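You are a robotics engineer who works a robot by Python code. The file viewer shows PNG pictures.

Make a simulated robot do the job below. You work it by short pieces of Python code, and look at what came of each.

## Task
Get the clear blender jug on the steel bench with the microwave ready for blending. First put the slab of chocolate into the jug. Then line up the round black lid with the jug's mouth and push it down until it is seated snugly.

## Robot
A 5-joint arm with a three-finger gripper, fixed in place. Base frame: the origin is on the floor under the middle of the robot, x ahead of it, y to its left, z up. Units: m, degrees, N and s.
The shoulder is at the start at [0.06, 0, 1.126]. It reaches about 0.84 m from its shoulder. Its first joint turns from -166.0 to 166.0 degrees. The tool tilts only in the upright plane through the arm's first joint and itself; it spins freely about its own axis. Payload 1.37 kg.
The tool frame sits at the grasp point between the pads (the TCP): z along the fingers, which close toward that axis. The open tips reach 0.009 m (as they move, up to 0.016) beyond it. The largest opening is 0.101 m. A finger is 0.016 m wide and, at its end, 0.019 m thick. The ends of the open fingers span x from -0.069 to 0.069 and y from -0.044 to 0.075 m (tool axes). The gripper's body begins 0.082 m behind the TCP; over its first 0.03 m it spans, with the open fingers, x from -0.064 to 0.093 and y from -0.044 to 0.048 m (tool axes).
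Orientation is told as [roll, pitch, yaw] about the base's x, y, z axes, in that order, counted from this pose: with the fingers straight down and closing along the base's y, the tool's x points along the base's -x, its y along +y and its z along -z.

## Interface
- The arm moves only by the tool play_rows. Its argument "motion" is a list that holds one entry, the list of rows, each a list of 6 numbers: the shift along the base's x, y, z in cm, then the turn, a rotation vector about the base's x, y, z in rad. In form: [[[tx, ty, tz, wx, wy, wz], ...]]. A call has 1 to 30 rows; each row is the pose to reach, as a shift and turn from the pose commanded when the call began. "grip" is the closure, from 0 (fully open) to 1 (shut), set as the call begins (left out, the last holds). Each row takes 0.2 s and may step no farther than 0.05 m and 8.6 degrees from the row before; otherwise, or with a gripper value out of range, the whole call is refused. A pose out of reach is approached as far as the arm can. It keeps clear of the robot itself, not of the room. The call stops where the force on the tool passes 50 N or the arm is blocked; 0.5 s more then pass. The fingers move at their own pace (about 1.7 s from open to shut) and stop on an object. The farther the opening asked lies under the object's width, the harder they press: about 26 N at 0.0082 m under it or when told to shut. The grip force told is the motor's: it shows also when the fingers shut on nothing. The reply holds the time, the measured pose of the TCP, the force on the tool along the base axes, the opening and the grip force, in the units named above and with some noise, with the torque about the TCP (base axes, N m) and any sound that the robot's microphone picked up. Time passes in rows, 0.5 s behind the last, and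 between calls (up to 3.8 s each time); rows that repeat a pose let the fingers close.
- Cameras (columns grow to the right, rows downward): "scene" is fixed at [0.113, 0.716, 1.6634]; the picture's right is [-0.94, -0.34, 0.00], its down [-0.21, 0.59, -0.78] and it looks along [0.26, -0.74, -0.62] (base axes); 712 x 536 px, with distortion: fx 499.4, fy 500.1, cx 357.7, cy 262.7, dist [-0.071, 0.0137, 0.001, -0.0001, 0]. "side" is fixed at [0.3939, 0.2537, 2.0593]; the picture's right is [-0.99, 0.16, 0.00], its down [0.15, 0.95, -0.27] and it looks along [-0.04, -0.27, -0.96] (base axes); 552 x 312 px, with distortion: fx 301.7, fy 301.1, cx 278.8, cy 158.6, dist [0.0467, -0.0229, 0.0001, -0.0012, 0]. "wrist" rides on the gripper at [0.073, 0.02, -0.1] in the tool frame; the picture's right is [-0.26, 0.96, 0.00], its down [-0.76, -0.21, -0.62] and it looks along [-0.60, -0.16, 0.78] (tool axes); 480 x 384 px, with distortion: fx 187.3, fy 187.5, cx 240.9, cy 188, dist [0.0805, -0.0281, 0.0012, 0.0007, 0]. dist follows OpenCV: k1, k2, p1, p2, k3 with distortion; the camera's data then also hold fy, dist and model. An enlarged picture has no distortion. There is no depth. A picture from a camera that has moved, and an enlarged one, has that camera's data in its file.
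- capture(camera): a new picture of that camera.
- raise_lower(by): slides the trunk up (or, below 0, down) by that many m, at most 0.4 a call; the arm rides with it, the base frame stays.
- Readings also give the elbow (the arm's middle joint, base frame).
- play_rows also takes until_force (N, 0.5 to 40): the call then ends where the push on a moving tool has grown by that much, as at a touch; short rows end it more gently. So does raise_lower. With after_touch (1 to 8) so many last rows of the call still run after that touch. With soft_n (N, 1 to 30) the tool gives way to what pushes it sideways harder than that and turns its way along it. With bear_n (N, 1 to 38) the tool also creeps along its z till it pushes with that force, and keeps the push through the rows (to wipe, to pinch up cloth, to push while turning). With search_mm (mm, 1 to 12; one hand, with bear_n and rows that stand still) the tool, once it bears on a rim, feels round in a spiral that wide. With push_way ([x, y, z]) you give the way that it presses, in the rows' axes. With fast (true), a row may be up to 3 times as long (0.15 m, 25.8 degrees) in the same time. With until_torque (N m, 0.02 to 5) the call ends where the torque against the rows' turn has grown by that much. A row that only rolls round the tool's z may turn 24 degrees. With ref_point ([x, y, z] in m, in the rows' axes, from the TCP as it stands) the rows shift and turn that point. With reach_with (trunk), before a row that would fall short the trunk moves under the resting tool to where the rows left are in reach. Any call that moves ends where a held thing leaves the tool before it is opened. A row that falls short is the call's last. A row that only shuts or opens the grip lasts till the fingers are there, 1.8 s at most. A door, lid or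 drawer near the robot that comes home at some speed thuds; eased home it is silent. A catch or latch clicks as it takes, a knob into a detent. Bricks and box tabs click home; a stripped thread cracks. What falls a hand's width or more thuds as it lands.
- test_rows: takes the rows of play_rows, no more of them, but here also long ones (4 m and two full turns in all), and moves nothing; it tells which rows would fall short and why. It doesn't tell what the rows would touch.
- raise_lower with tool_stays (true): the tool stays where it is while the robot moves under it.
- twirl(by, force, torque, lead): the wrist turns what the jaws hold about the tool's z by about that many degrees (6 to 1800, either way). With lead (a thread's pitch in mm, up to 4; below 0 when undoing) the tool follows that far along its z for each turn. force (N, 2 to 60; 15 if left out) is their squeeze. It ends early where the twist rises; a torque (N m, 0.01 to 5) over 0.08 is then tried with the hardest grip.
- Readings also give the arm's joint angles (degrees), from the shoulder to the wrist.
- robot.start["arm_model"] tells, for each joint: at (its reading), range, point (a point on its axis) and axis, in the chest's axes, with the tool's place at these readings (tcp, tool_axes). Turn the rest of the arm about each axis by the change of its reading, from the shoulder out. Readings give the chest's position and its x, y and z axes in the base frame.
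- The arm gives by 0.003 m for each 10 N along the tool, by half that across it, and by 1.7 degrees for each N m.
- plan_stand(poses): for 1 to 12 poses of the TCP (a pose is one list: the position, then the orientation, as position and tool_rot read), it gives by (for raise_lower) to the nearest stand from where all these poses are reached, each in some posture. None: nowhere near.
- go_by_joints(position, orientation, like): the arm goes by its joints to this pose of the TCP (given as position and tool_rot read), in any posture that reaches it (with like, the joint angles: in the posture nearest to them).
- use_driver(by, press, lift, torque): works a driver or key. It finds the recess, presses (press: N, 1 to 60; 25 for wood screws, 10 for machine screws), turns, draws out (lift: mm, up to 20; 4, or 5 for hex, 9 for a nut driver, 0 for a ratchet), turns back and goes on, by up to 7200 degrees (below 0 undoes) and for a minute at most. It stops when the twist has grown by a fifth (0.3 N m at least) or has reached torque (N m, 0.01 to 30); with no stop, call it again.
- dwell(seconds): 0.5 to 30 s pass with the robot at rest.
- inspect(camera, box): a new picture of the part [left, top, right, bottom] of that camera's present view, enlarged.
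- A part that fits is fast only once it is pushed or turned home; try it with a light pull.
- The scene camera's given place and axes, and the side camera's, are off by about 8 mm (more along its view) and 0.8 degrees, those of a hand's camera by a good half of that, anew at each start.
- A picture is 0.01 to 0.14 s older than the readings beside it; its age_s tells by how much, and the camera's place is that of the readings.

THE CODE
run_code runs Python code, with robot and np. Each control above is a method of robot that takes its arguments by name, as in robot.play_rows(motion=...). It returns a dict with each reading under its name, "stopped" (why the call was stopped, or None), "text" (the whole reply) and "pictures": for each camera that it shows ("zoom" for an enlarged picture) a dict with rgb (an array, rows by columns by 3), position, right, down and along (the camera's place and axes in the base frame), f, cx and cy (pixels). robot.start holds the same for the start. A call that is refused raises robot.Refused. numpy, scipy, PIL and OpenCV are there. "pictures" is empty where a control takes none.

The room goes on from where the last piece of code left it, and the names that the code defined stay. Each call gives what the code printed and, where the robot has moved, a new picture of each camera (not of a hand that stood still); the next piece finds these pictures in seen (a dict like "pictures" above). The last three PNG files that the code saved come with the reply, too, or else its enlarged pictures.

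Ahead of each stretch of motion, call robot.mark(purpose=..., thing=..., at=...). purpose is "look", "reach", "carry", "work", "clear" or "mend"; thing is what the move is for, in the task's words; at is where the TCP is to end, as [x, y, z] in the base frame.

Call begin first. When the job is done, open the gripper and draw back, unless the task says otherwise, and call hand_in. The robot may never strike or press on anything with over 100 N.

Request:
begin()

```text
The code runs in /workdir/runs/start0.
clock: 0.0
position: [0.2199, -0.2038, 1.3632]
tool_rot: [0.0, 0.0, 0.1]
ft_force: [0.4, 0.6, -0.3]
wrist_torque: [-0.01, 0.0, -0.01]
opening: 0.0985
grasp_force: 0.1
joint angles: [51.9, -0.7, 0.0, 68.2, 0.0, 112.5, -51.8]
elbow: [0.0798, -0.0235, 1.463]
trunk travel left (down, up): [-0.525, 0.065]
chest position: [-0.0012, -0.0004, 1.1255]
chest axes: [[1.0, -0.0002, 0.0008], [0.0002, 1.0, -0.0003], [-0.0008, 0.0003, 1.0]]
at 0 s; pictures: scene, wrist, side
```

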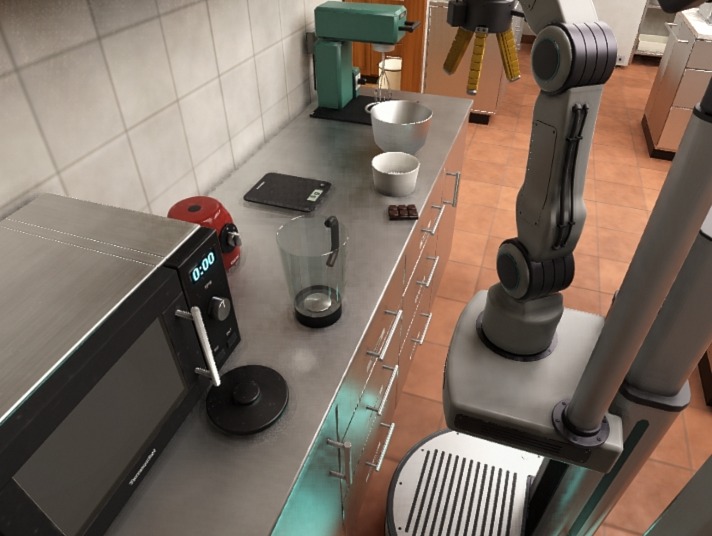

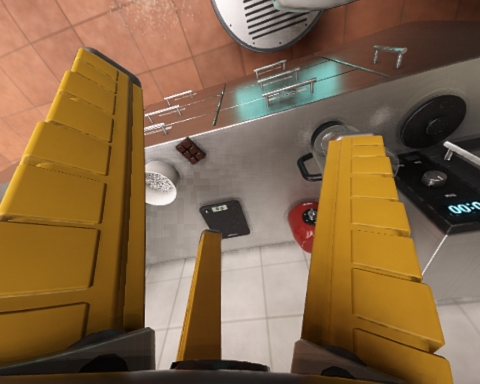

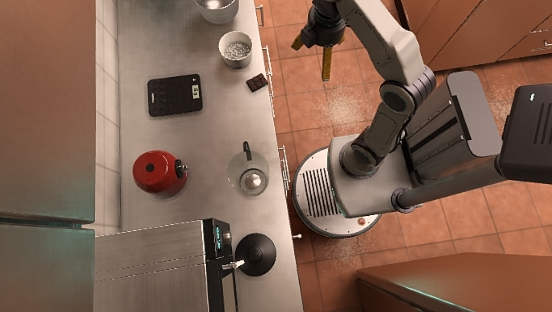

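```python
import json
print(robot.start.keys())
print(robot.start['arm_model'])
print(robot.start['text'])
for k,v in robot.start['pictures'].items():
    print(k,{a:b for a,b in v.items() if a!='rgb'})
z1=robot.inspect(camera='scene',box=[250,190,380,340])
z2=robot.inspect(camera='scene',box=[360,180,450,245])
z3=robot.inspect(camera='scene',box=[180,340,320,450])
print({a:b for a,b in z1['pictures']['zoom'].items() if a!='rgb'},z1['pictures']['zoom']['rgb'].shape)
```

```text
dict_keys(['stopped', 'text', 'clock', 'position', 'tool_rot', 'ft_force', 'wrist_torque', 'opening', 'grasp_force', 'joint angles', 'elbow', 'trunk travel left (down, up)', 'chest position', 'chest axes', 'pictures', 'arm_model'])
{'at': [51.86, -0.74, 0.0, 68.22, 0.0, 112.52, -51.84], 'range': [[-164.0, 164.0], [-84.0, 118.0], [0.0, 0.0], [2.0, 147.0], [0.0, 0.0], [-115.0, 115.0], [-172.0, 172.0]], 'point': [[0.0608, -0.0003, -0.1563], [0.0609, -0.0003, 0.0], [0.0602, 0.0007, 0.1014], [0.0801, -0.0245, 0.3382], [0.1199, -0.0752, 0.4028], [0.2221, -0.2053, 0.4712], [0.2221, -0.2053, 0.4012]], 'axis': [[-0.0008, 0.0003, -1.0], [0.7865, 0.6176, -0.0004], [0.0, 0.0, 0.0], [0.7865, 0.6176, -0.0004], [0.0, 0.0, 0.0], [0.7865, 0.6176, -0.0004], [-0.0008, 0.0003, -1.0]], 'slides': [False, False, False, False, False, False, False], 'tcp': [0.2219, -0.2052, 0.2363], 'tool_axes': [[-1.0, 0.0002, 0.0008], [0.0002, 1.0, 0.0003], [-0.0008, 0.0003, -1.0]]}
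clock: 0.0
position: [0.2199, -0.2038, 1.3632]
tool_rot: [0.0, 0.0, 0.1]
ft_force: [0.4, 0.6, -0.3]
wrist_torque: [-0.01, 0.0, -0.01]
opening: 0.0985
grasp_force: 0.1
joint angles: [51.9, -0.7, 0.0, 68.2, 0.0, 112.5, -51.8]
elbow: [0.0798, -0.0235, 1.463]
trunk travel left (down, up): [-0.525, 0.065]
chest position: [-0.0012, -0.0004, 1.1255]
chest axes: [[1.0, -0.0002, 0.0008], [0.0002, 1.0, -0.0003], [-0.0008, 0.0003, 1.0]]
scene {'position': array([0.113 , 0.716 , 1.6634]), 'right': array([-0.941 , -0.3383,  0.    ]), 'down': array([-0.2106,  0.5857, -0.7827]), 'along': array([ 0.2648, -0.7366, -0.6224]), 'f': 499.4, 'cx': 357.7, 'cy': 262.7, 'fy': 500.1, 'dist': array([-0.071 ,  0.0137,  0.001 , -0.0001,  0.    ]), 'model': 'radial', 'age_s': 0.099}
wrist {'position': array([ 0.1459, -0.1844,  1.4613]), 'right': array([ 0.2648,  0.9643, -0.0014]), 'down': array([ 0.756 , -0.2069,  0.621 ]), 'along': array([ 0.5985, -0.1655, -0.7838]), 'f': 187.3, 'cx': 240.9, 'cy': 188.0, 'fy': 187.5, 'dist': array([ 0.0805, -0.0281,  0.0012,  0.0007,  0.    ]), 'model': 'radial', 'age_s': 0.036}
side {'position': array([0.3939, 0.2537, 2.0593]), 'right': array([-0.9875,  0.1576,  0.    ]), 'down': array([ 0.1517,  0.9508, -0.2702]), 'along': array([-0.0426, -0.2669, -0.9628]), 'f': 301.7, 'cx': 278.8, 'cy': 158.6, 'fy': 301.1, 'dist': array([ 0.0467, -0.0229,  0.0001, -0.0012,  0.    ]), 'model': 'radial', 'age_s': 0.06}
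{'position': array([0.113 , 0.716 , 1.6634]), 'right': array([-0.941 , -0.3383,  0.    ]), 'down': array([-0.2106,  0.5857, -0.7827]), 'along': array([ 0.2648, -0.7366, -0.6224]), 'f': 1787.9, 'cx': 509.5, 'cy': 261.3, 'age_s': 0.099} (539, 712, 3)
at 0 s; pictures: 002_zoom.png, 003_zoom.png, 004_zoom.png
```

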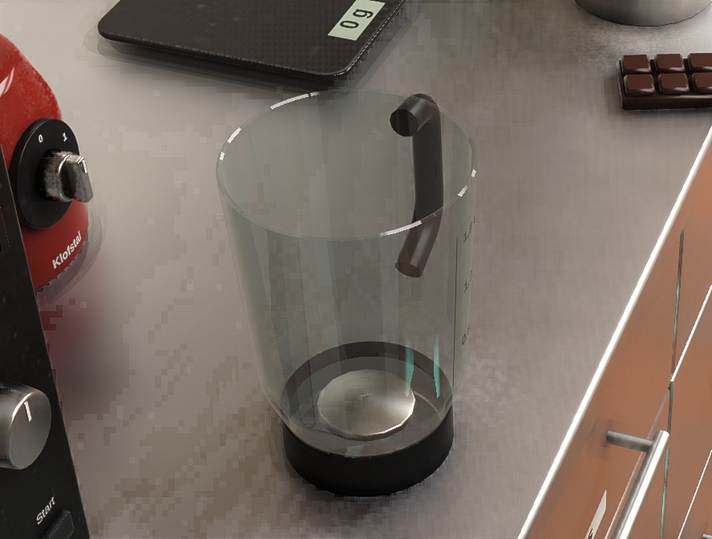

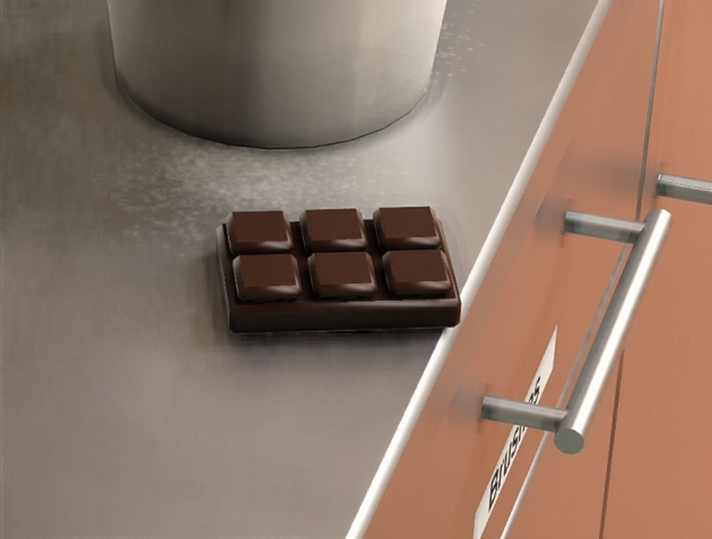

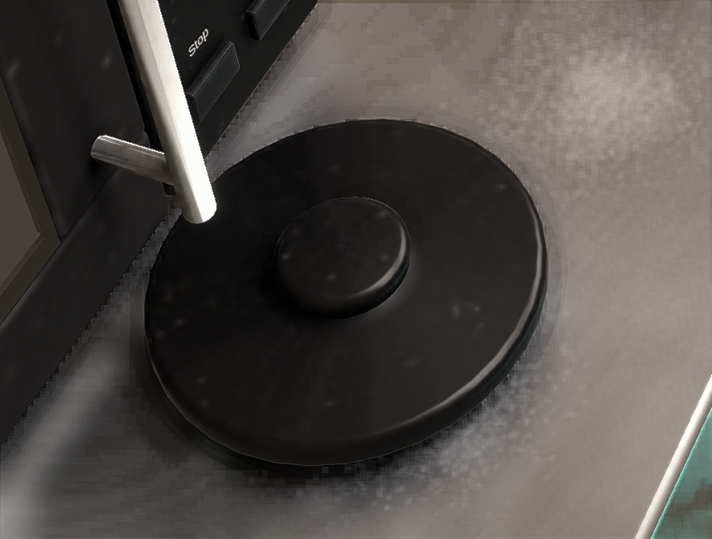

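```python
s1=robot.inspect(camera='side',box=[215,130,290,210])
s2=robot.inspect(camera='side',box=[215,30,295,110])
s3=robot.inspect(camera='side',box=[205,215,300,290])
```

```text
at 0 s; pictures: 005_zoom.png, 006_zoom.png, 007_zoom.png
```

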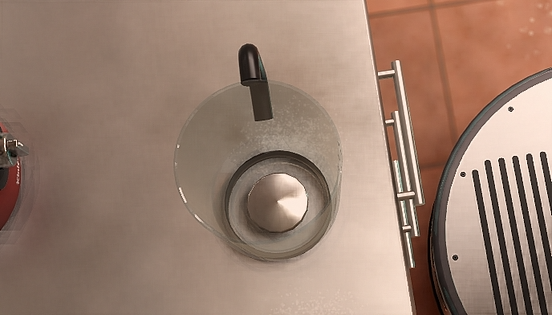

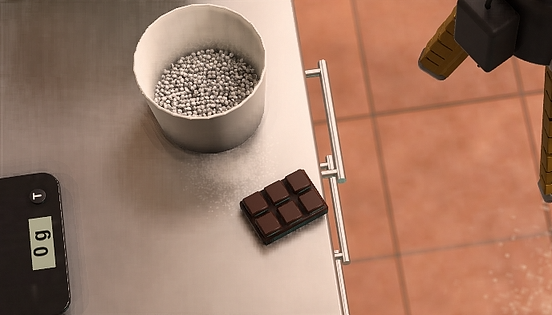

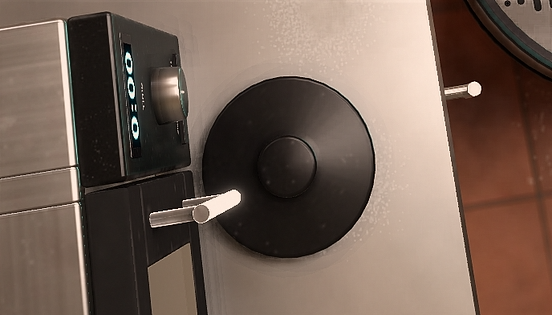

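```python
w1=robot.inspect(camera='wrist',box=[150,115,230,180])
w2=robot.inspect(camera='wrist',box=[285,105,385,195])
w3=robot.inspect(camera='wrist',box=[385,80,480,170])
```

```text
at 0 s; pictures: 008_zoom.png, 009_zoom.png, 010_zoom.png
```

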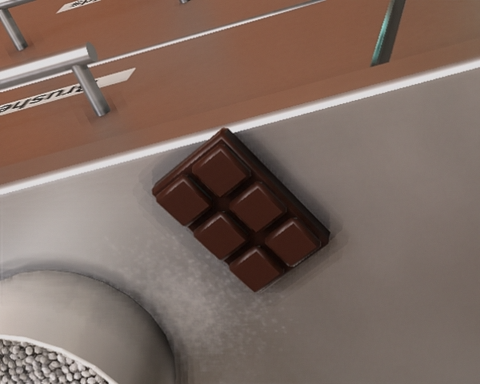

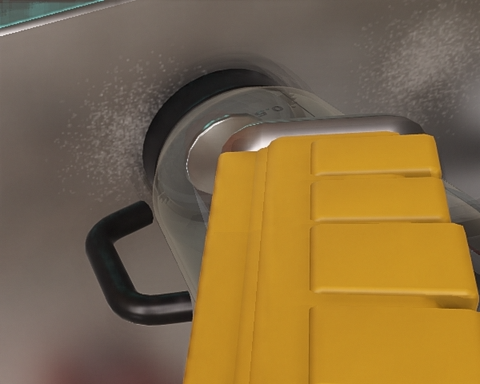

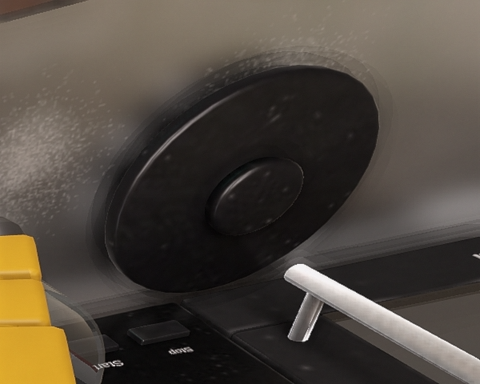

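```python
import cv2
from PIL import Image, ImageDraw
from scipy.spatial.transform import Rotation as Rot
from scipy.optimize import least_squares
np.set_printoptions(precision=4,suppress=True)
def Z(r): return r['pictures']['zoom']
def ray(c,uv):
    u,v=uv
    if 'dist' in c and c['dist'] is not None:
        K=np.array([[c['f'],0,c['cx']],[0,c.get('fy',c['f']),c['cy']],[0,0,1]])
        x,y=cv2.undistortPoints(np.array([[[u,v]]],float),K,np.array(c['dist'],float))[0,0]
    else:
        x=(u-c['cx'])/c['f']; y=(v-c['cy'])/c.get('fy',c['f'])
    d=x*np.array(c['right'])+y*np.array(c['down'])+np.array(c['along'])
    return np.array(c['position'],float),d/np.linalg.norm(d)
def proj(c,P):
    P=np.atleast_2d(P)-np.array(c['position'])
    X=np.c_[P@np.array(c['right']),P@np.array(c['down']),P@np.array(c['along'])]
    K=np.array([[c['f'],0,c['cx']],[0,c.get('fy',c['f']),c['cy']],[0,0,1]])
    d=np.array(c['dist'],float) if 'dist' in c and c['dist'] is not None else np.zeros(5)
    return cv2.projectPoints(X,np.zeros(3),np.zeros(3),K,d)[0][:,0]
def tri(*obs):
    A=np.zeros((3,3));b=np.zeros(3);rs=[]
    for c,uv in obs:
        o,d=ray(c,uv);M=np.eye(3)-np.outer(d,d);A+=M;b+=M@o;rs.append((o,M))
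    p=np.linalg.solve(A,b)
    return p,[round(float(np.linalg.norm(M@(p-o))),4) for o,M in rs]
def onz(c,uv,z):
    o,d=ray(c,uv);return o+d*(z-o[2])/d[2]
Z1,Z2,Z3,S1,S2,S3,W1,W2,W3=[Z(r) for r in (z1,z2,z3,s1,s2,s3,w1,w2,w3)]
print('lid knob',tri((Z3,(341,251)),(S3,(287,167)),(W3,(256,198))))
print('lid knob s+s',tri((Z3,(341,251)),(S3,(287,167))))
print('handle bottom',tri((Z3,(200,212)),(S3,(236,197)),(W3,(293,274))))
print('handle top',tri((robot.start['pictures']['scene'],(194,309)),(S3,(201,213))))
print('choc corner near robot +y',tri((Z2,(459,301)),(S2,(327,207)),(W1,(225,131))))
print('choc corner near robot -y',tri((Z2,(440,219)),(S2,(302,169)),(W1,(153,192))))
print('choc corner far +y',tri((Z2,(230,306)),(S2,(265,240)),(W1,(328,240))))
print('choc corner far -y',tri((Z2,(219,224)),(S2,(240,202)),(W1,(256,290))))
print('jug blade',tri((Z1,(365,398)),(S1,(278,201))))
print('jug rim c',tri((Z1,(347,163)),(S1,(258,162))))
```

```text
lid knob (array([0.4811, 0.2742, 0.9389]), [0.0033, 0.0037, 0.003])
lid knob s+s (array([0.4798, 0.2768, 0.9478]), [0.0016, 0.0016])
handle bottom (array([0.5249, 0.2908, 0.9646]), [0.0021, 0.0032, 0.0021])
handle top (array([0.5263, 0.2931, 1.1474]), [0.0007, 0.0007])
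choc corner near robot +y (array([ 0.3354, -0.3991,  0.9226]), [0.0067, 0.0036, 0.0073])
choc corner near robot -y (array([ 0.3556, -0.4498,  0.9216]), [0.0062, 0.0042, 0.0065])
choc corner far +y (array([ 0.4076, -0.3724,  0.9206]), [0.0078, 0.0038, 0.0068])
choc corner far -y (array([ 0.4275, -0.4235,  0.9185]), [0.0078, 0.0048, 0.0072])
jug blade (array([0.4542, 0.017 , 0.9459]), [0.0004, 0.0004])
jug rim c (array([0.456 , 0.0178, 1.115 ]), [0.0006, 0.0006])
at 0 s; pictures: none, as the robot has not moved
```

```python
g1=robot.inspect(camera='scene',box=[420,0,560,105])
g2=robot.inspect(camera='side',box=[275,0,385,90])
g3=robot.inspect(camera='scene',box=[150,270,310,440])
G1,G2,G3=Z(g1),Z(g2),Z(g3)
```

```text
at 0 s; pictures: 011_zoom.png, 012_zoom.png, 013_zoom.png
```

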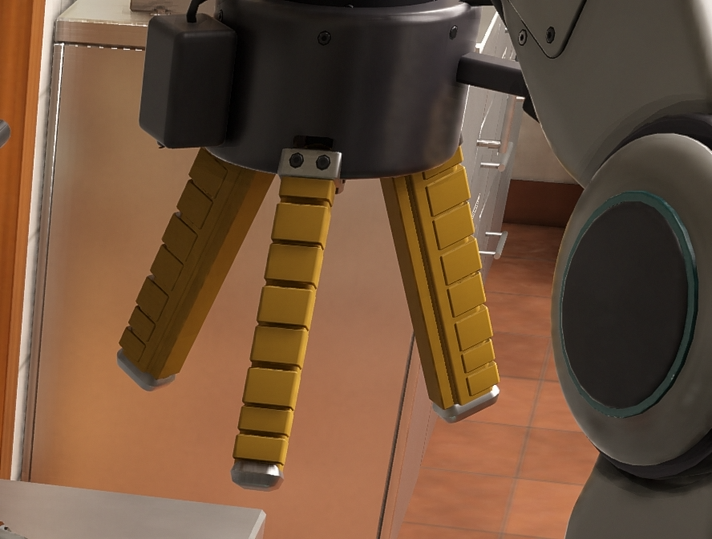

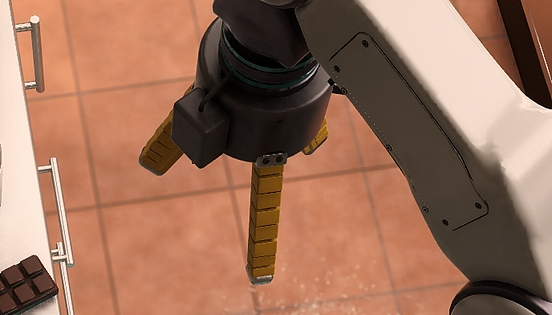

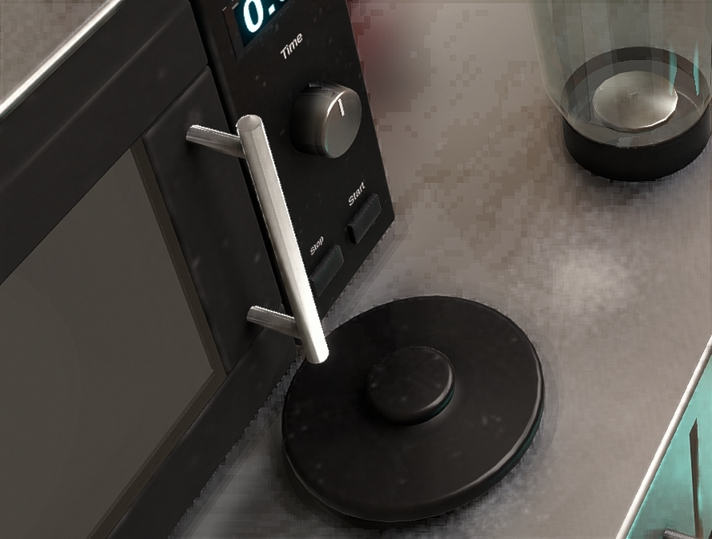

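```python
R0=np.diag([-1.,1,-1])
def Rtool(rpy): return Rot.from_euler('xyz',rpy,degrees=True).as_matrix()@R0
p0=np.array(robot.start['position']);Rt=Rtool(robot.start['tool_rot'])
for ang in (90,210,330):
    a=np.radians(ang)
    for r,z in((0.0655,0.006),):
        P=p0+Rt@np.array([r*np.cos(a),r*np.sin(a),z])
        print(ang,P,proj(G1,P),proj(G2,P),proj(robot.start['pictures']['wrist'],P))
print(tri((G1,(257,478)),(G2,(260,279))))
print(tri((G1,(146,372)),(G2,(153,166))))
print('screws',tri((G1,(310,161)),(G2,(272,160))))
print('box corner',tri((G1,(177,20)),(G2,(190,128))))
# camera check
print(p0+Rt@np.array([0.073,0.02,-0.1]))
```

```text
90 [ 0.2198 -0.1383  1.3572] [[236.5202 501.1793]] [[245.0269 272.5091]] [[344.9895 158.3222]]
210 [ 0.2767 -0.2365  1.3572] [[134.5996 397.8629]] [[146.4338 169.4498]] [[223.6568 238.4294]]
330 [ 0.1632 -0.2366  1.3572] [[431.7439 430.9853]] [[292.5278 149.0216]] [[153.9051 110.3306]]
(array([ 0.2128, -0.1242,  1.3707]), [0.0007, 0.0007])
(array([ 0.2729, -0.2307,  1.369 ]), [0.0005, 0.0005])
screws (array([ 0.2135, -0.1551,  1.4655]), [0.0001, 0.0001])
box corner (array([ 0.2665, -0.1618,  1.5017]), [0.0031, 0.0031])
[ 0.1469 -0.1839  1.4632]
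at 0 s; pictures: none, as the robot has not moved
```

```python
cmd={'p':np.array(robot.start['position'],float),'R':Rtool(robot.start['tool_rot'])}
log=[]
def ease(n):
    t=np.arange(1,n+1)/n
    return 0.5-0.5*np.cos(np.pi*t)
def rows_from(poses):
    out=[]
    for p,R in poses:
        out.append([float(x) for x in np.r_[(p-cmd['p'])*100,Rot.from_matrix(R@cmd['R'].T).as_rotvec()]])
    return out
def line(p,R=None,n=None,vmax=0.04,wmax=7.0,lin=False):
    p=np.array(p,float);R=cmd['R'] if R is None else R
    w=Rot.from_matrix(R@cmd['R'].T).as_rotvec()
    if n is None:
        n=int(np.ceil(max(np.linalg.norm(p-cmd['p'])/vmax,np.degrees(np.linalg.norm(w))/wmax,1)*np.pi/2))
    ss=np.arange(1,n+1)/n if lin else ease(n)
    return [(cmd['p']+(p-cmd['p'])*s,Rot.from_rotvec(w*s).as_matrix()@cmd['R']) for s in ss]
def show(r):
    print(r['text'])
def play(poses,**kw):
    r=robot.play_rows(motion=[rows_from(poses)],**kw)
    if r['stopped'] is None:
        cmd['p'],cmd['R']=poses[-1][0].copy(),poses[-1][1].copy()
    else:
        cmd['p'],cmd['R']=np.array(r['position'],float),Rtool(r['tool_rot'])
    log.append(r);show(r);return r
P=line([0.381,-0.411,1.02],Rtool([0,0,-10]))
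print(len(P));print(robot.test_rows(motion=[rows_from(P)])['text'])
robot.mark(purpose='reach',thing='slab of chocolate',at=[0.381,-0.411,0.92])
r=play(P)
```

```text
17
every row is in reach
clock: 3.9
position: [0.382, -0.4116, 1.0211]
tool_rot: [0.2, 0.1, -10.0]
ft_force: [-0.4, -0.4, -0.1]
wrist_torque: [-0.02, -0.03, 0.02]
opening: 0.0985
grasp_force: 0.0
joint angles: [52.0, 46.5, 0.0, 68.1, 0.0, 65.6, -42.0]
elbow: [0.2265, -0.2076, 1.3325]
joints allow a turn about the tool's z of: [210.0, -130.0]
trunk travel left (down, up): [-0.525, 0.065]
chest position: [-0.001, -0.0001, 1.1263]
chest axes: [[1.0, 0.0, 0.0002], [0.0, 1.0, 0.0004], [-0.0002, -0.0004, 1.0]]
at 4 s; pictures: scene, wrist, side
```

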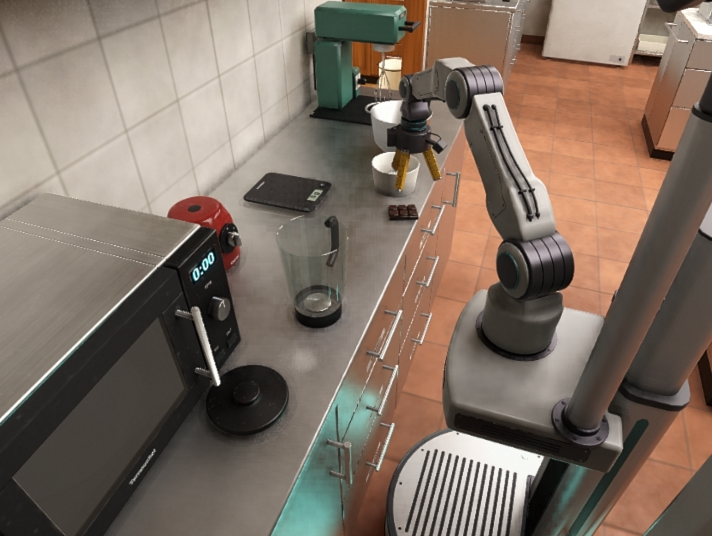

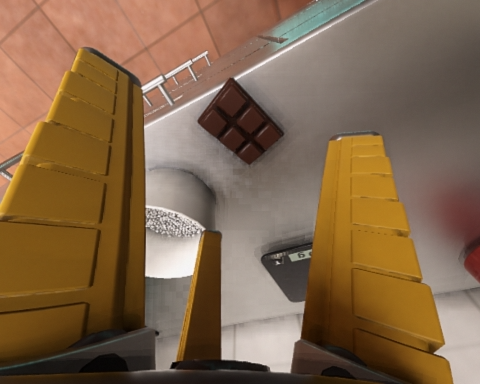

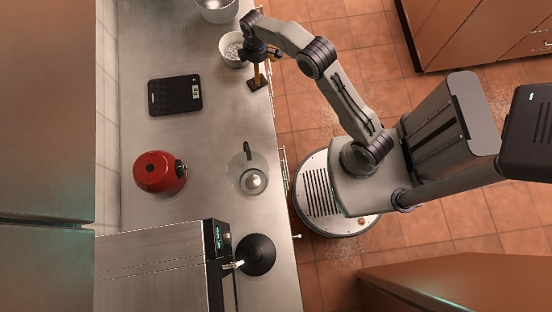

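```python
rB=r; seenB=dict(seen)
B1=Z(robot.inspect(camera='wrist',box=[185,70,300,170]))
B2=Z(robot.inspect(camera='scene',box=[360,130,470,225]))
B3=Z(robot.inspect(camera='side',box=[220,40,310,100]))
print({a:b for a,b in B1.items() if a!='rgb'})
```

```text
{'position': array([ 0.3134, -0.3813,  1.1187]), 'right': array([0.4271, 0.9042, 0.0013]), 'down': array([ 0.7098, -0.3362,  0.619 ]), 'along': array([ 0.5601, -0.2635, -0.7854]), 'f': 740.1, 'cx': 233.8, 'cy': 454.5, 'age_s': 0.029}
at 4 s; pictures: 017_zoom.png, 018_zoom.png, 019_zoom.png
```

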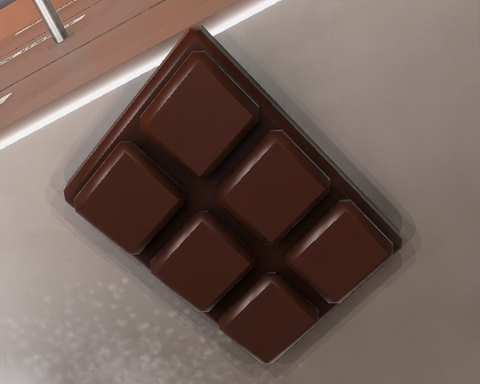

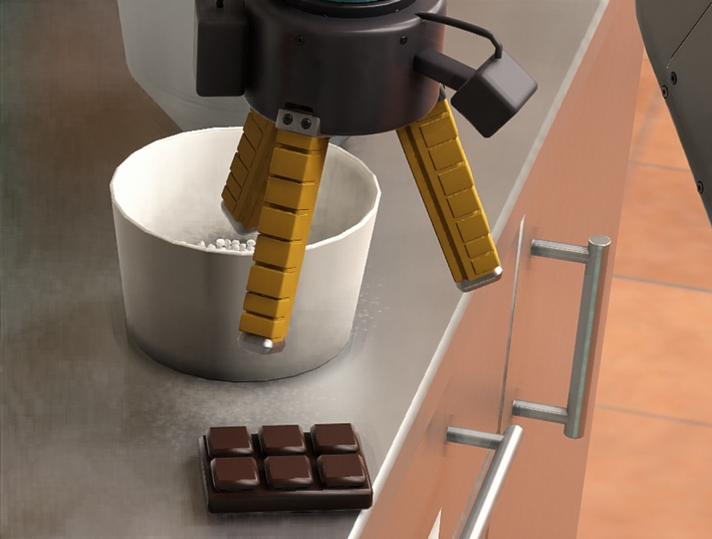

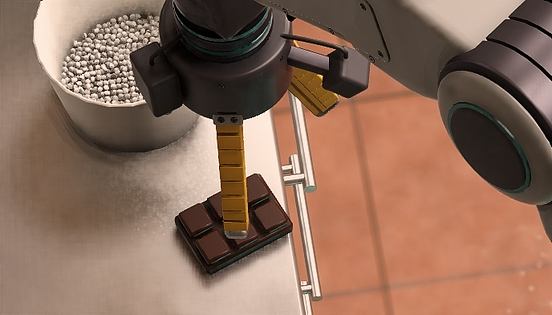

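```python
poseA=(np.array(robot.start['position']),Rtool(robot.start['tool_rot']))
poseB=(np.array(rB['position']),Rtool(rB['tool_rot']))
def camM(c): return np.c_[c['right'],c['down'],c['along']]
def corr(c,dx):
    M=camM(c);c2=dict(c)
    c2['position']=np.array(c['position'])+M@dx[:3]
    M2=M@Rot.from_rotvec(dx[3:]).as_matrix()
    c2['right'],c2['down'],c2['along']=M2.T
    return c2
# obs: (camname, cam, poseidx(for wrist), pointname, uv, sigma_px)
OBS=[]
def add(kind,c,d,s=1.5,pose=None):
    for k,uv in d.items(): OBS.append((kind,c,pose,k,np.array(uv,float),s))
add('scene',Z2,dict(c_fm=(259,226),c_mm=(333,224),c_nm=(407,222),c_fp=(267,270),c_mp=(343,268),c_np=(418,266)))
add('side',S2,dict(c_fm=(255,204),c_mm=(276,192),c_nm=(297,180),c_fp=(268,224),c_mp=(289,212),c_np=(310,200)),1.0)
add('wrist',W1,dict(c_np=(221,169),c_nm=(183,203),c_mp=(257,206),c_mm=(219,238),c_fp=(291,242),c_fm=(254,271)),1.2,'A')
add('wrist',B1,dict(c_np=(200,114),c_nm=(128,199),c_mp=(276,187),c_mm=(201,264),c_fp=(342,253),c_fm=(268,321)),2,'B')
add('scene',Z3,dict(knob=(341,251),hb=(200,212)),3)
add('side',S3,dict(knob=(287,167),hb=(236,197),ht=(201,213)),2)
add('wrist',W3,dict(knob=(256,198),hb=(293,274)),3,'A')
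add('scene',G3,dict(ht=(249,123),hb=(317,355)),2)
add('scene',Z1,dict(blade=(365,398),rimc=(347,163)),3)
add('side',S1,dict(blade=(278,201),rimc=(258,162)),2)
add('scene',Z2,dict(dh=(569,441)),2); add('side',S2,dict(dh=(341,180)),2)
# tool-fixed points
add('scene',G1,{'T:A:s':(310,161)},1.5);add('side',G2,{'T:A:s':(272,160)},1);add('scene',B2,{'T:B:s':(296,120)},1.5);add('side',B3,{'T:B:s':(229,120)},1)
add('scene',G1,{'T:A:90':(257,476),'T:A:210':(146,372),'T:A:330':(466,403)},5)
add('side',G2,{'T:A:90':(260,278),'T:A:210':(153,165)},4)
add('scene',B2,{'T:B:90':(262,343),'T:B:330':(480,278)},4);add('side',B3,{'T:B:90':(236,233)},3)
POSES={'A':poseA,'B':poseB}
def bundle(OBS,POSES,verbose=True):
    names=sorted({o[3] for o in OBS if not o[3].startswith('T:')})
    init=[]
    for n in names:
        init.append(tri(*[(o[1],o[4]) for o in OBS if o[3]==n])[0])
    pk=list(POSES)
    x0=np.r_[np.zeros(18),0.048,-0.09,0.0655,0.004,np.zeros(6*len(pk)),np.ravel(init)]
    def unpack(x):
        D={'scene':x[:6],'side':x[6:12],'wrist':x[12:18]}
        dp={k:x[22+6*i:28+6*i] for i,k in enumerate(pk)}
        pts={n:x[22+6*len(pk)+3*i:25+6*len(pk)+3*i] for i,n in enumerate(names)}
        return D,x[18:22],dp,pts
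    def res(x,det=False):
        D,t,dp,pts=unpack(x);out=[];dd=[]
        for kind,c,pose,n,uv,s in OBS:
            c2=corr(c,D[kind])
            if pose is not None:
                p,R=POSES[pose];dR=Rot.from_rotvec(dp[pose][3:]).as_matrix()
                c2['position']=p+dp[pose][:3]+dR@(c2['position']-p)
                for k in('right','down','along'):c2[k]=dR@c2[k]
            if n.startswith('T:'):
                _,k,w=n.split(':');p,R=POSES[k];dR=Rot.from_rotvec(dp[k][3:]).as_matrix()
                if w=='s': q=np.array([0,t[0],t[1]])
                else: a=np.radians(float(w));q=np.array([t[2]*np.cos(a),t[2]*np.sin(a),t[3]])
                P=p+dp[k][:3]+dR@R@q
            else:P=pts[n]
            e=proj(c2,P)[0]-uv;out+=list(e/s);dd.append((kind,n,e))
        if det:return dd
        out+=list(D['scene']/np.r_[.005,.005,.009,[np.radians(.55)]*3])+list(D['side']/np.r_[.005,.005,.009,[np.radians(.55)]*3])+list(D['wrist']/np.r_[.003,.003,.004,[np.radians(.35)]*3])
        out+=[(t[0]-0.048)/0.002,(t[2]-0.0655)/0.001,(t[3]-0.004)/0.0015]
        for k in pk: out+=list(dp[k]/np.r_[[.0008]*3,[np.radians(.15)]*3])
        return np.array(out)
    sol=least_squares(res,x0,x_scale=0.01)
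    D,t,dp,pts=unpack(sol.x)
    if verbose:
        print('cost',sol.cost,len(sol.fun))
        for k in D:print(k,D[k][:3],np.degrees(D[k][3:]))
        print(t);print({k:(v[:3],np.degrees(v[3:])) for k,v in dp.items()})
        cov=np.linalg.inv(sol.jac.T@sol.jac);sd=np.sqrt(np.diag(cov))
        for i,n in enumerate(names):print(n,pts[n],sd[22+6*len(pk)+3*i:25+6*len(pk)+3*i])
        print([(a,b,np.round(c,1).tolist()) for a,b,c in res(sol.x,True) if np.abs(c).max()>3])
    return D,dp,pts
D,dp,pts=bundle(OBS,POSES)
```

```text
cost 31.345020252547478 135
scene [-0.005  -0.0009  0.0009] [-0.367  -0.1834  0.2296]
side [-0.0002  0.002   0.0016] [ 0.0725 -0.5533 -0.2925]
wrist [0.0055 0.0059 0.01  ] [-0.4244  0.4459 -0.3588]
[ 0.0439 -0.0946  0.0683  0.0038]
{'A': (array([ 0.0002, -0.    , -0.0001]), array([-0.0133,  0.0005,  0.0593])), 'B': (array([-0.0003, -0.    ,  0.0001]), array([ 0.0256, -0.0497,  0.0229]))}
blade [0.4659 0.0134 0.9315] [0.0025 0.0033 0.0048]
c_fm [ 0.426  -0.4154  0.9188] [0.0013 0.0021 0.0024]
c_fp [ 0.4149 -0.3886  0.9192] [0.0013 0.0021 0.0024]
c_mm [ 0.402  -0.4255  0.9186] [0.0013 0.0022 0.0025]
c_mp [ 0.3905 -0.3981  0.9193] [0.0013 0.0021 0.0024]
c_nm [ 0.3776 -0.435   0.9189] [0.0013 0.0022 0.0025]
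c_np [ 0.3663 -0.4082  0.919 ] [0.0012 0.0021 0.0024]
dh [ 0.3245 -0.5055  0.7895] [0.0018 0.0051 0.0045]
hb [0.5336 0.2941 0.9627] [0.0029 0.0027 0.0037]
ht [0.5345 0.2938 1.1406] [0.0029 0.0028 0.0037]
knob [0.49   0.2771 0.9372] [0.0029 0.0027 0.0038]
rimc [0.4662 0.0151 1.1048] [0.0021 0.0028 0.0037]
[('scene', 'T:A:90', [-0.5, 3.5]), ('scene', 'T:A:330', [-6.2, 1.7]), ('side', 'T:A:90', [-1.4, -5.2]), ('scene', 'T:B:330', [-6.7, -0.9]), ('side', 'T:B:90', [1.3, -4.8])]
at 4 s; pictures: none, as the robot has not moved
```

```python
w=seenB['wrist']
im=Image.fromarray(w['rgb']).resize((1440,1152),Image.LANCZOS);d=ImageDraw.Draw(im)
p,R=poseB
for ang in (90,210,330):
    a=np.radians(ang);er=np.array([np.cos(a),np.sin(a),0]);et=np.array([-np.sin(a),np.cos(a),0]);ez=np.array([0,0,1.])
    tip=[er*r+et*t+ez*z for r,z,t in((0.056,0.009,-.008),(0.075,0.002,-.008),(0.075,0.002,.008),(0.056,0.009,.008))]
    base=[er*r+et*t+ez*z for r,z,t in((0.02,-0.075,-.008),(0.046,-0.085,-.008),(0.046,-0.085,.008),(0.02,-0.075,.008))]
    T=proj(w,p+np.array(tip)@R.T)*3+1;Bq=proj(w,p+np.array(base)@R.T)*3+1
    d.polygon([tuple(x) for x in T],outline='cyan')
    for i in range(4):
        L=proj(w,p+(np.linspace(tip[i],base[i],12)[:10])@R.T)*3+1
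        d.line([tuple(x) for x in L],fill='red')
im.save('ov.png')
Pc=tri((corr(B2,D['scene']),(495,93)),(corr(B3,D['side']),(348,72)))
print(Pc,R.T@(Pc[0]-p))
```

```text
(array([ 0.3063, -0.3789,  1.1372]), [0.0007, 0.0007]) [ 0.0805  0.0195 -0.1159]
at 4 s; pictures: ov.png
```

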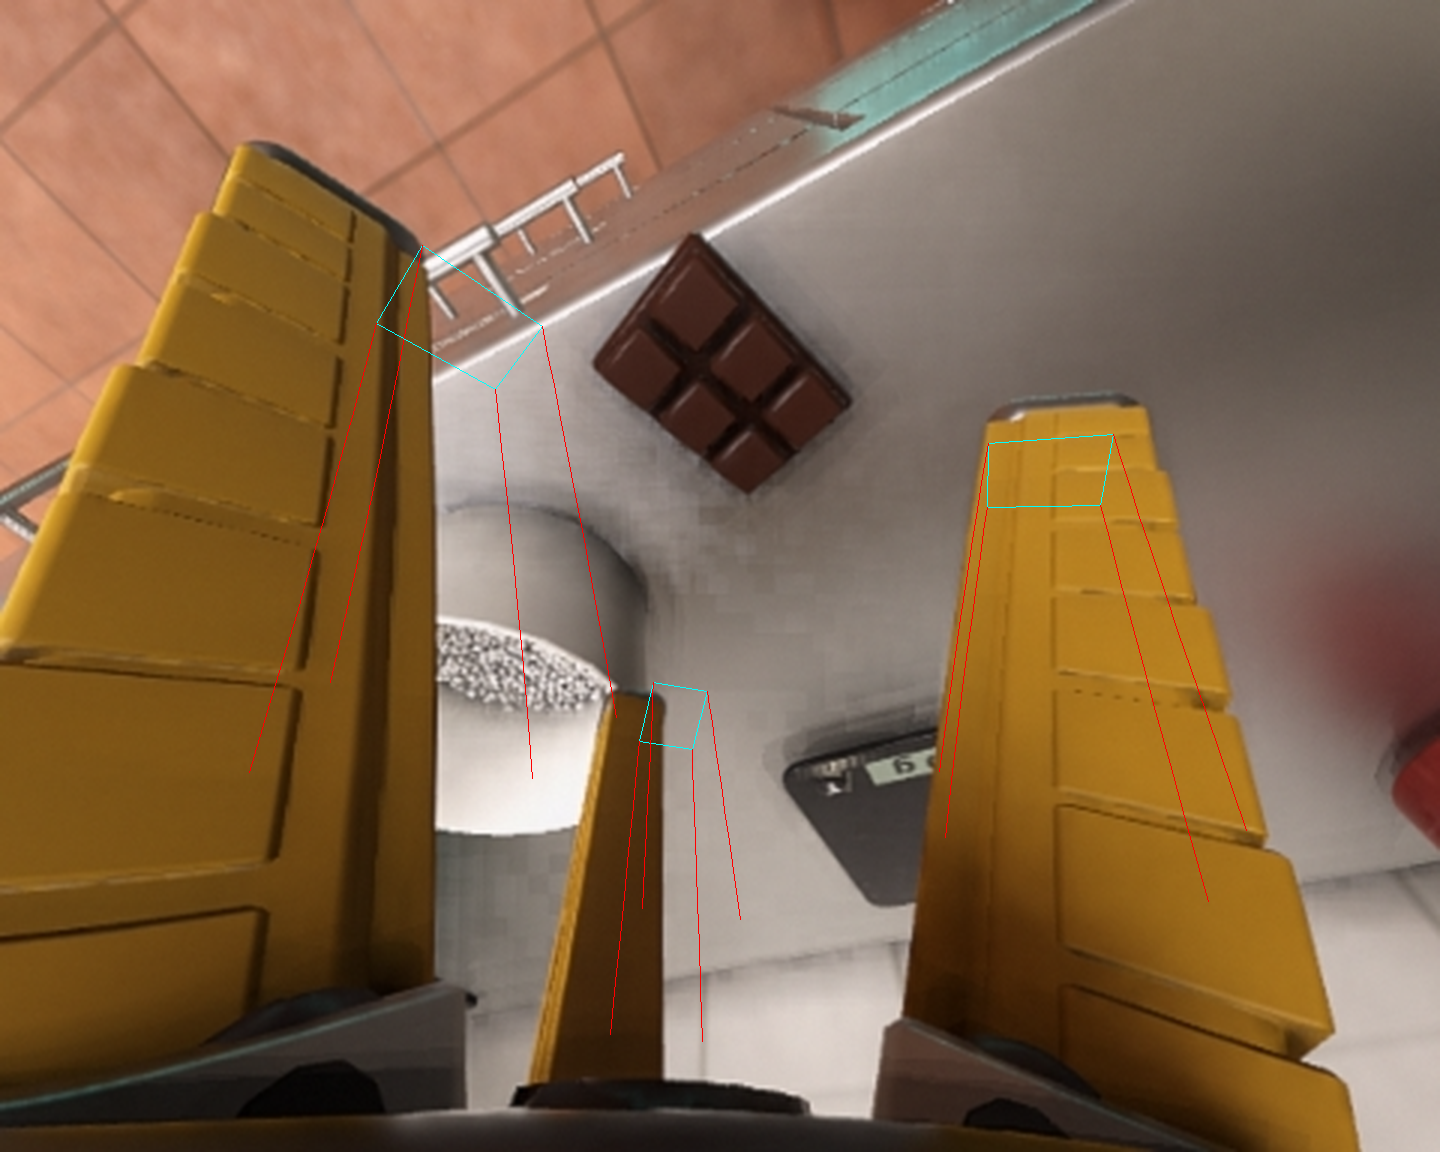

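```python
def crop(c,box,s,name=None,step=10):
    l,t,r_,b=box
    im=Image.fromarray(c['rgb']).crop(box).resize(((r_-l)*s,(b-t)*s),Image.BICUBIC);d=ImageDraw.Draw(im)
    for u in range((l//step+1)*step,r_,step):
        x=(u-l+0.5)*s;d.line([(x,0),(x,8)],fill='cyan');d.text((x+2,8),str(u),fill='cyan')
    for v in range((t//step+1)*step,b,step):
        y=(v-t+0.5)*s;d.line([(0,y),(8,y)],fill='cyan');d.text((10,y-5),str(v),fill='cyan')
    if name: im.save(name)
    return im
F1=Z(robot.inspect(camera='wrist',box=[65,30,165,110]))
F2=Z(robot.inspect(camera='wrist',box=[315,110,395,174]))
F3=Z(robot.inspect(camera='wrist',box=[170,205,250,269]))
```

```text
at 4 s; pictures: 020_zoom.png, 021_zoom.png, 022_zoom.png
```

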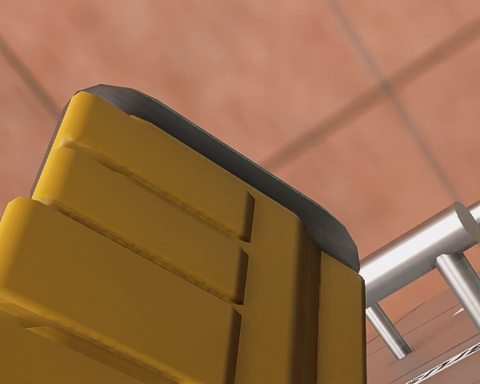

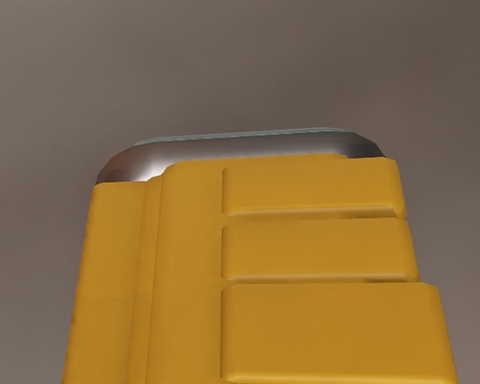

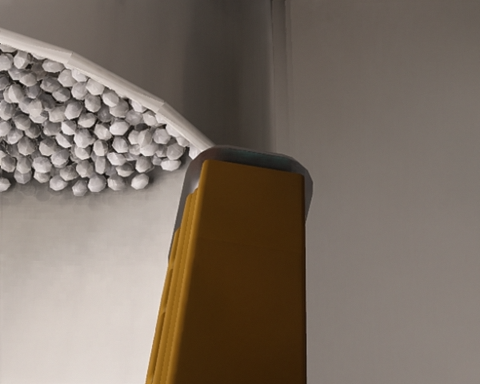

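```python
crop(G1,(100,310,320,510),4,'a.png',20)
crop(G1,(400,340,520,440),6,'b.png',10)
crop(B2,(200,170,520,370),4,'c.png',20)
```

```text
at 4 s; pictures: a.png, b.png, c.png
```

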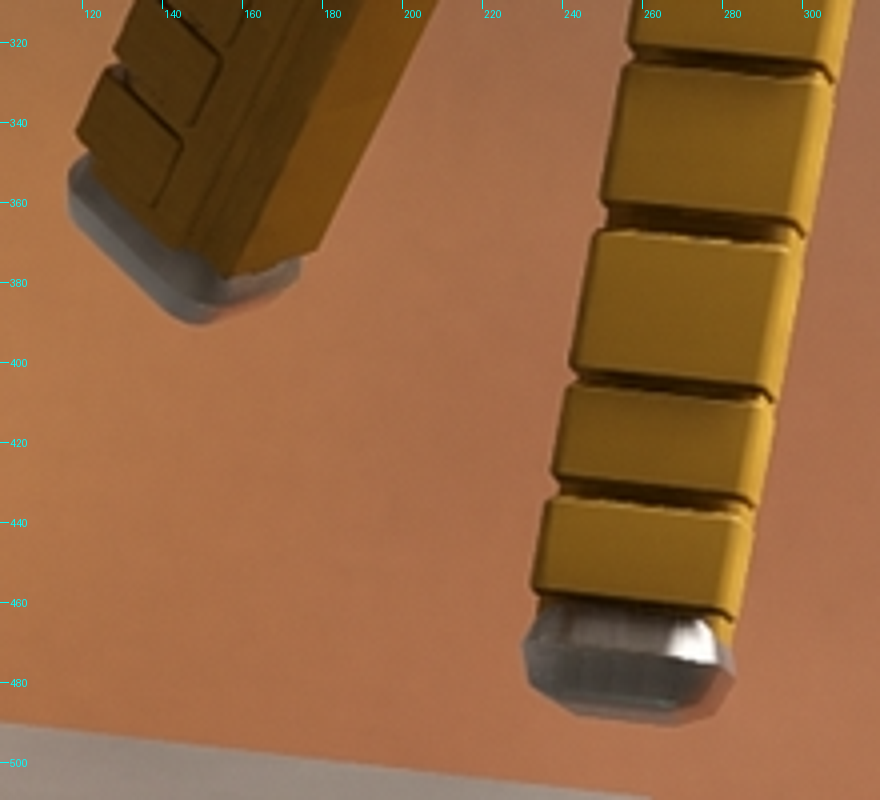

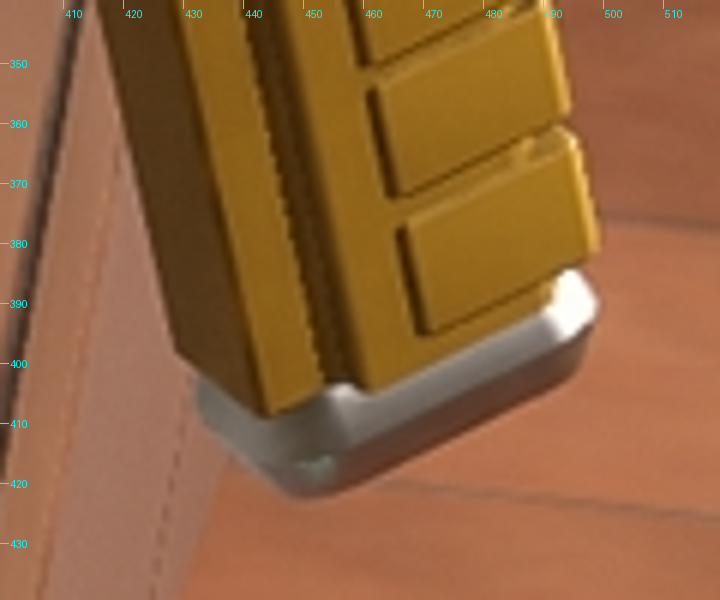

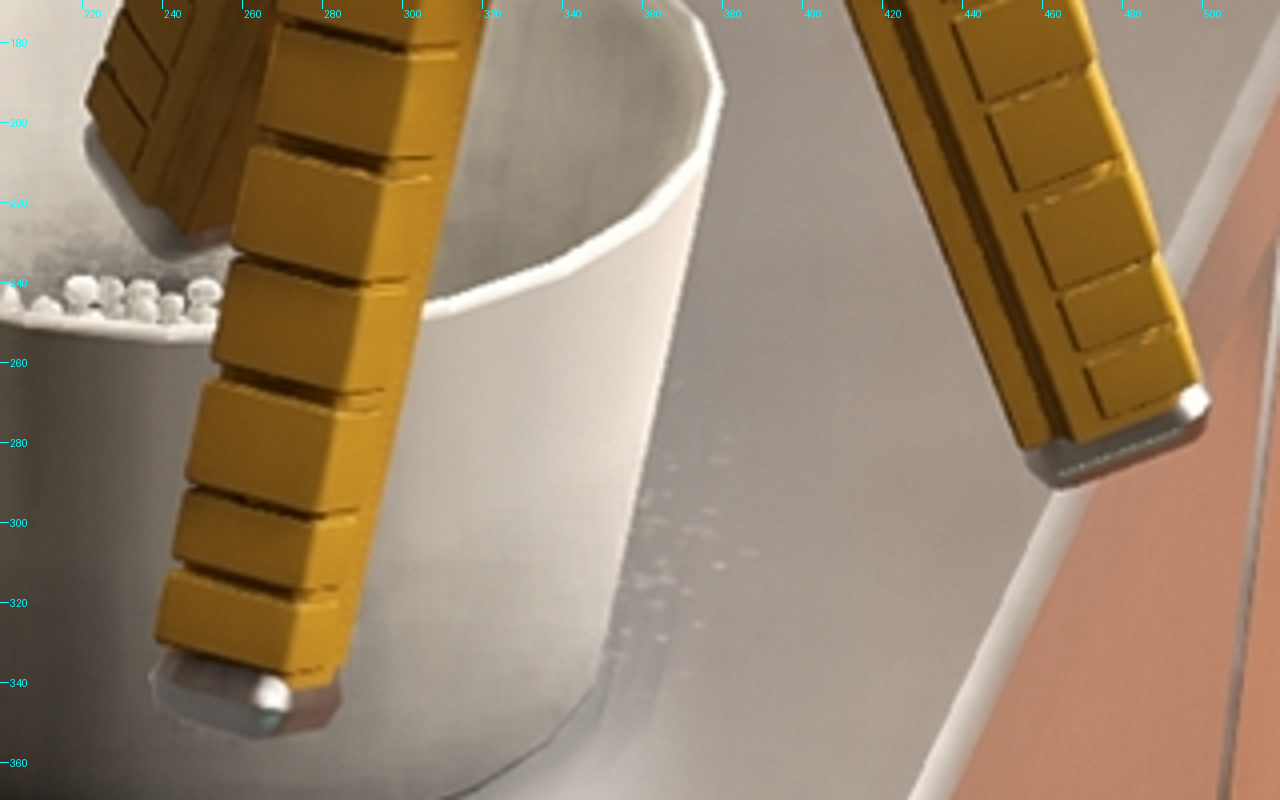

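```python
OBS=[o for o in OBS if not (o[3].startswith('T:') and not o[3].endswith(':s'))]
add('wrist',F1,{'T:B:330I+':(364,277),'T:B:330O+':(80,91)},5,'B')
add('wrist',F2,{'T:B:90I-':(93,184),'T:B:90O-':(395,158)},5,'B')
add('wrist',F3,{'T:B:210I+':(203,160),'T:B:210I-':(304,175)},4,'B')
add('scene',G1,{'T:A:210I-':(156.5,378.5),'T:A:210I+':(179,372),'T:A:210O-':(118.5,342),'T:A:330I+':(444,409),'T:A:330I-':(429,398),'T:A:330O+':(499,381),'T:A:90O+':(232.5,457),'T:A:90O-':(280,463)},1.5)
add('scene',B2,{'T:B:330I+':(455,281),'T:B:330O+':(499,264),'T:B:90O+':(238,329),'T:B:90O-':(270,337),'T:B:210I-':(246,228),'T:B:210O-':(221,195)},1.5)
add('side',G2,{'T:A:90O+':(248,275),'T:A:90O-':(273,276)},2.5)
add('side',B3,{'T:B:90O+':(225,230),'T:B:90O-':(248,229)},2.5)
def toolpt(w,t):
    if w=='s': return np.array([0,t[0],t[1]])
    a=np.radians(float(w[:-2]));sg=1 if w[-1]=='+' else -1
    r,ww,z=t[2:5] if w[-2]=='I' else t[5:8]
    return np.array([r*np.cos(a)-sg*ww*np.sin(a),r*np.sin(a)+sg*ww*np.cos(a),z])
def bundle(OBS,POSES,verbose=True):
    names=sorted({o[3] for o in OBS if not o[3].startswith('T:')})
    init=[tri(*[(o[1],o[4]) for o in OBS if o[3]==n])[0] for n in names]
    pk=list(POSES);N=26
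    x0=np.r_[np.zeros(18),0.048,-0.09,0.052,0.007,0.005,0.075,0.008,-0.003,np.zeros(6*len(pk)),np.ravel(init)]
    def unpack(x):
        D={'scene':x[:6],'side':x[6:12],'wrist':x[12:18]}
        dp={k:x[N+6*i:N+6+6*i] for i,k in enumerate(pk)}
        pts={n:x[N+6*len(pk)+3*i:N+3+6*len(pk)+3*i] for i,n in enumerate(names)}
        return D,x[18:N],dp,pts
    def res(x,det=False):
        D,t,dp,pts=unpack(x);out=[];dd=[];cache={}
        dRs={k:Rot.from_rotvec(dp[k][3:]).as_matrix() for k in pk}
        for kind,c,pose,n,uv,s in OBS:
            if id(c) not in cache:
                c2=corr(c,D[kind])
                if pose is not None:
                    p,R=POSES[pose];dR=dRs[pose]
                    c2['position']=p+dp[pose][:3]+dR@(c2['position']-p)
                    for k in('right','down','along'):c2[k]=dR@c2[k]
                cache[id(c)]=c2
            c2=cache[id(c)]
            if n.startswith('T:'):
                _,k,w=n.split(':');p,R=POSES[k]
                P=p+dp[k][:3]+dRs[k]@R@toolpt(w,t)
            else:P=pts[n]
            e=proj(c2,P)[0]-uv;out+=list(e/s);dd.append((kind,n,e))
        if det:return dd
        out+=list(D['scene']/np.r_[.006,.006,.012,[np.radians(.6)]*3])+list(D['side']/np.r_[.006,.006,.012,[np.radians(.6)]*3])+list(D['wrist']/np.r_[.005,.005,.01,[np.radians(.45)]*3])
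        out+=[(t[0]-0.047)/0.002,(t[4]-0.0055)/0.0015]
        for k in pk: out+=list(dp[k]/np.r_[[.0008]*3,[np.radians(.15)]*3])
        return np.array(out)
    sol=least_squares(res,x0,x_scale=0.01)
    D,t,dp,pts=unpack(sol.x)
    if verbose:
        print('cost',sol.cost,len(sol.fun))
        for k in D:print(k,D[k][:3],np.degrees(D[k][3:]))
        print(t);print({k:(v[:3],np.degrees(v[3:])) for k,v in dp.items()})
        cov=np.linalg.inv(sol.jac.T@sol.jac);sd=np.sqrt(np.diag(cov))
        for i,n in enumerate(names):print(n,pts[n],sd[N+6*len(pk)+3*i:N+3+6*len(pk)+3*i])
        print([(a,b,np.round(c,1).tolist()) for a,b,c in res(sol.x,True) if np.abs(c).max()>3])
    return D,dp,pts
D,dp,pts=bundle(OBS,POSES)
```

```text
cost 21.271890597149216 166
scene [-0.0072 -0.0001 -0.0002] [-0.452 -0.134  0.363]
side [-0.0012  0.0018  0.0015] [-0.1091 -0.5012 -0.1943]
wrist [0.0083 0.0025 0.0115] [-0.5627  0.4959 -0.1503]
[ 0.0455 -0.0926  0.0586  0.0066  0.0054  0.078   0.0081 -0.0039]
{'A': (array([ 0.0002, -0.0002,  0.0002]), array([-0.0517, -0.0086,  0.0274])), 'B': (array([-0.0004,  0.0001, -0.0002]), array([-0.0192, -0.0833,  0.0676]))}
blade [0.4664 0.0166 0.931 ] [0.0021 0.003  0.0044]
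c_fm [ 0.4254 -0.4115  0.9176] [0.001  0.0012 0.002 ]
c_fp [ 0.4145 -0.3849  0.918 ] [0.001  0.0011 0.0019]
c_mm [ 0.4014 -0.4215  0.9175] [0.001  0.0012 0.002 ]
c_mp [ 0.39   -0.3943  0.9181] [0.0009 0.0011 0.0019]
c_nm [ 0.3771 -0.4308  0.9179] [0.0009 0.0012 0.002 ]
c_np [ 0.3659 -0.4042  0.9179] [0.0009 0.0011 0.0019]
dh [ 0.3239 -0.501   0.7883] [0.0015 0.0047 0.0041]
hb [0.5349 0.2966 0.9622] [0.0021 0.0027 0.0026]
ht [0.5355 0.2962 1.1404] [0.0024 0.0028 0.0032]
knob [0.4913 0.2798 0.9365] [0.002  0.0027 0.0027]
rimc [0.4667 0.0177 1.1039] [0.0019 0.0026 0.0035]
[('wrist', 'T:B:330O+', [0.4, -3.3]), ('side', 'T:A:90O+', [3.5, 1.7])]
at 4 s; pictures: none, as the robot has not moved
```

```python
def C(c,kind): return corr(c,D[kind])
z2c,s2c,w1c,b1c=C(Z2,'scene'),C(S2,'side'),C(W1,'wrist'),C(B1,'wrist')
cs={'np':tri((z2c,(459,301)),(w1c,(224,133)),(b1c,(194,28))),
'nm':tri((z2c,(440,219)),(w1c,(153,192)),(b1c,(64,196))),
'fp':tri((z2c,(230,306)),(w1c,(326,243)),(b1c,(396,252)))}
for k,v in cs.items():print(k,v)
print('fm',onz(z2c,(219,224),0.912))
# bottom edge: height from the vertical through the front corners
for k,uv in(('np',(459,326)),('fp',(231,332))):
    o,d=ray(z2c,uv);P=cs[k][0];t=np.dot(P[:2]-o[:2],d[:2])/np.dot(d[:2],d[:2]);print('bottom',o+t*d)
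crop(Z1,(200,70,500,280),4,'a.png',20)
crop(S1,(160,60,360,280),5,'b.png',20)
crop(Z1,(240,310,490,510),4,'c.png',20)
```

```text
np (array([ 0.3496, -0.397 ,  0.9112]), [0.0006, 0.0016, 0.0011])
nm (array([ 0.37  , -0.4471,  0.9109]), [0.001, 0.001, 0.0012])
fp (array([ 0.4236, -0.3703,  0.9102]), [0.0005, 0.0013, 0.0012])
fm [ 0.4413 -0.4168  0.912 ]
bottom [ 0.3487 -0.3972  0.9017]
bottom [ 0.4225 -0.3706  0.8998]
at 4 s; pictures: a.png, b.png, c.png
```

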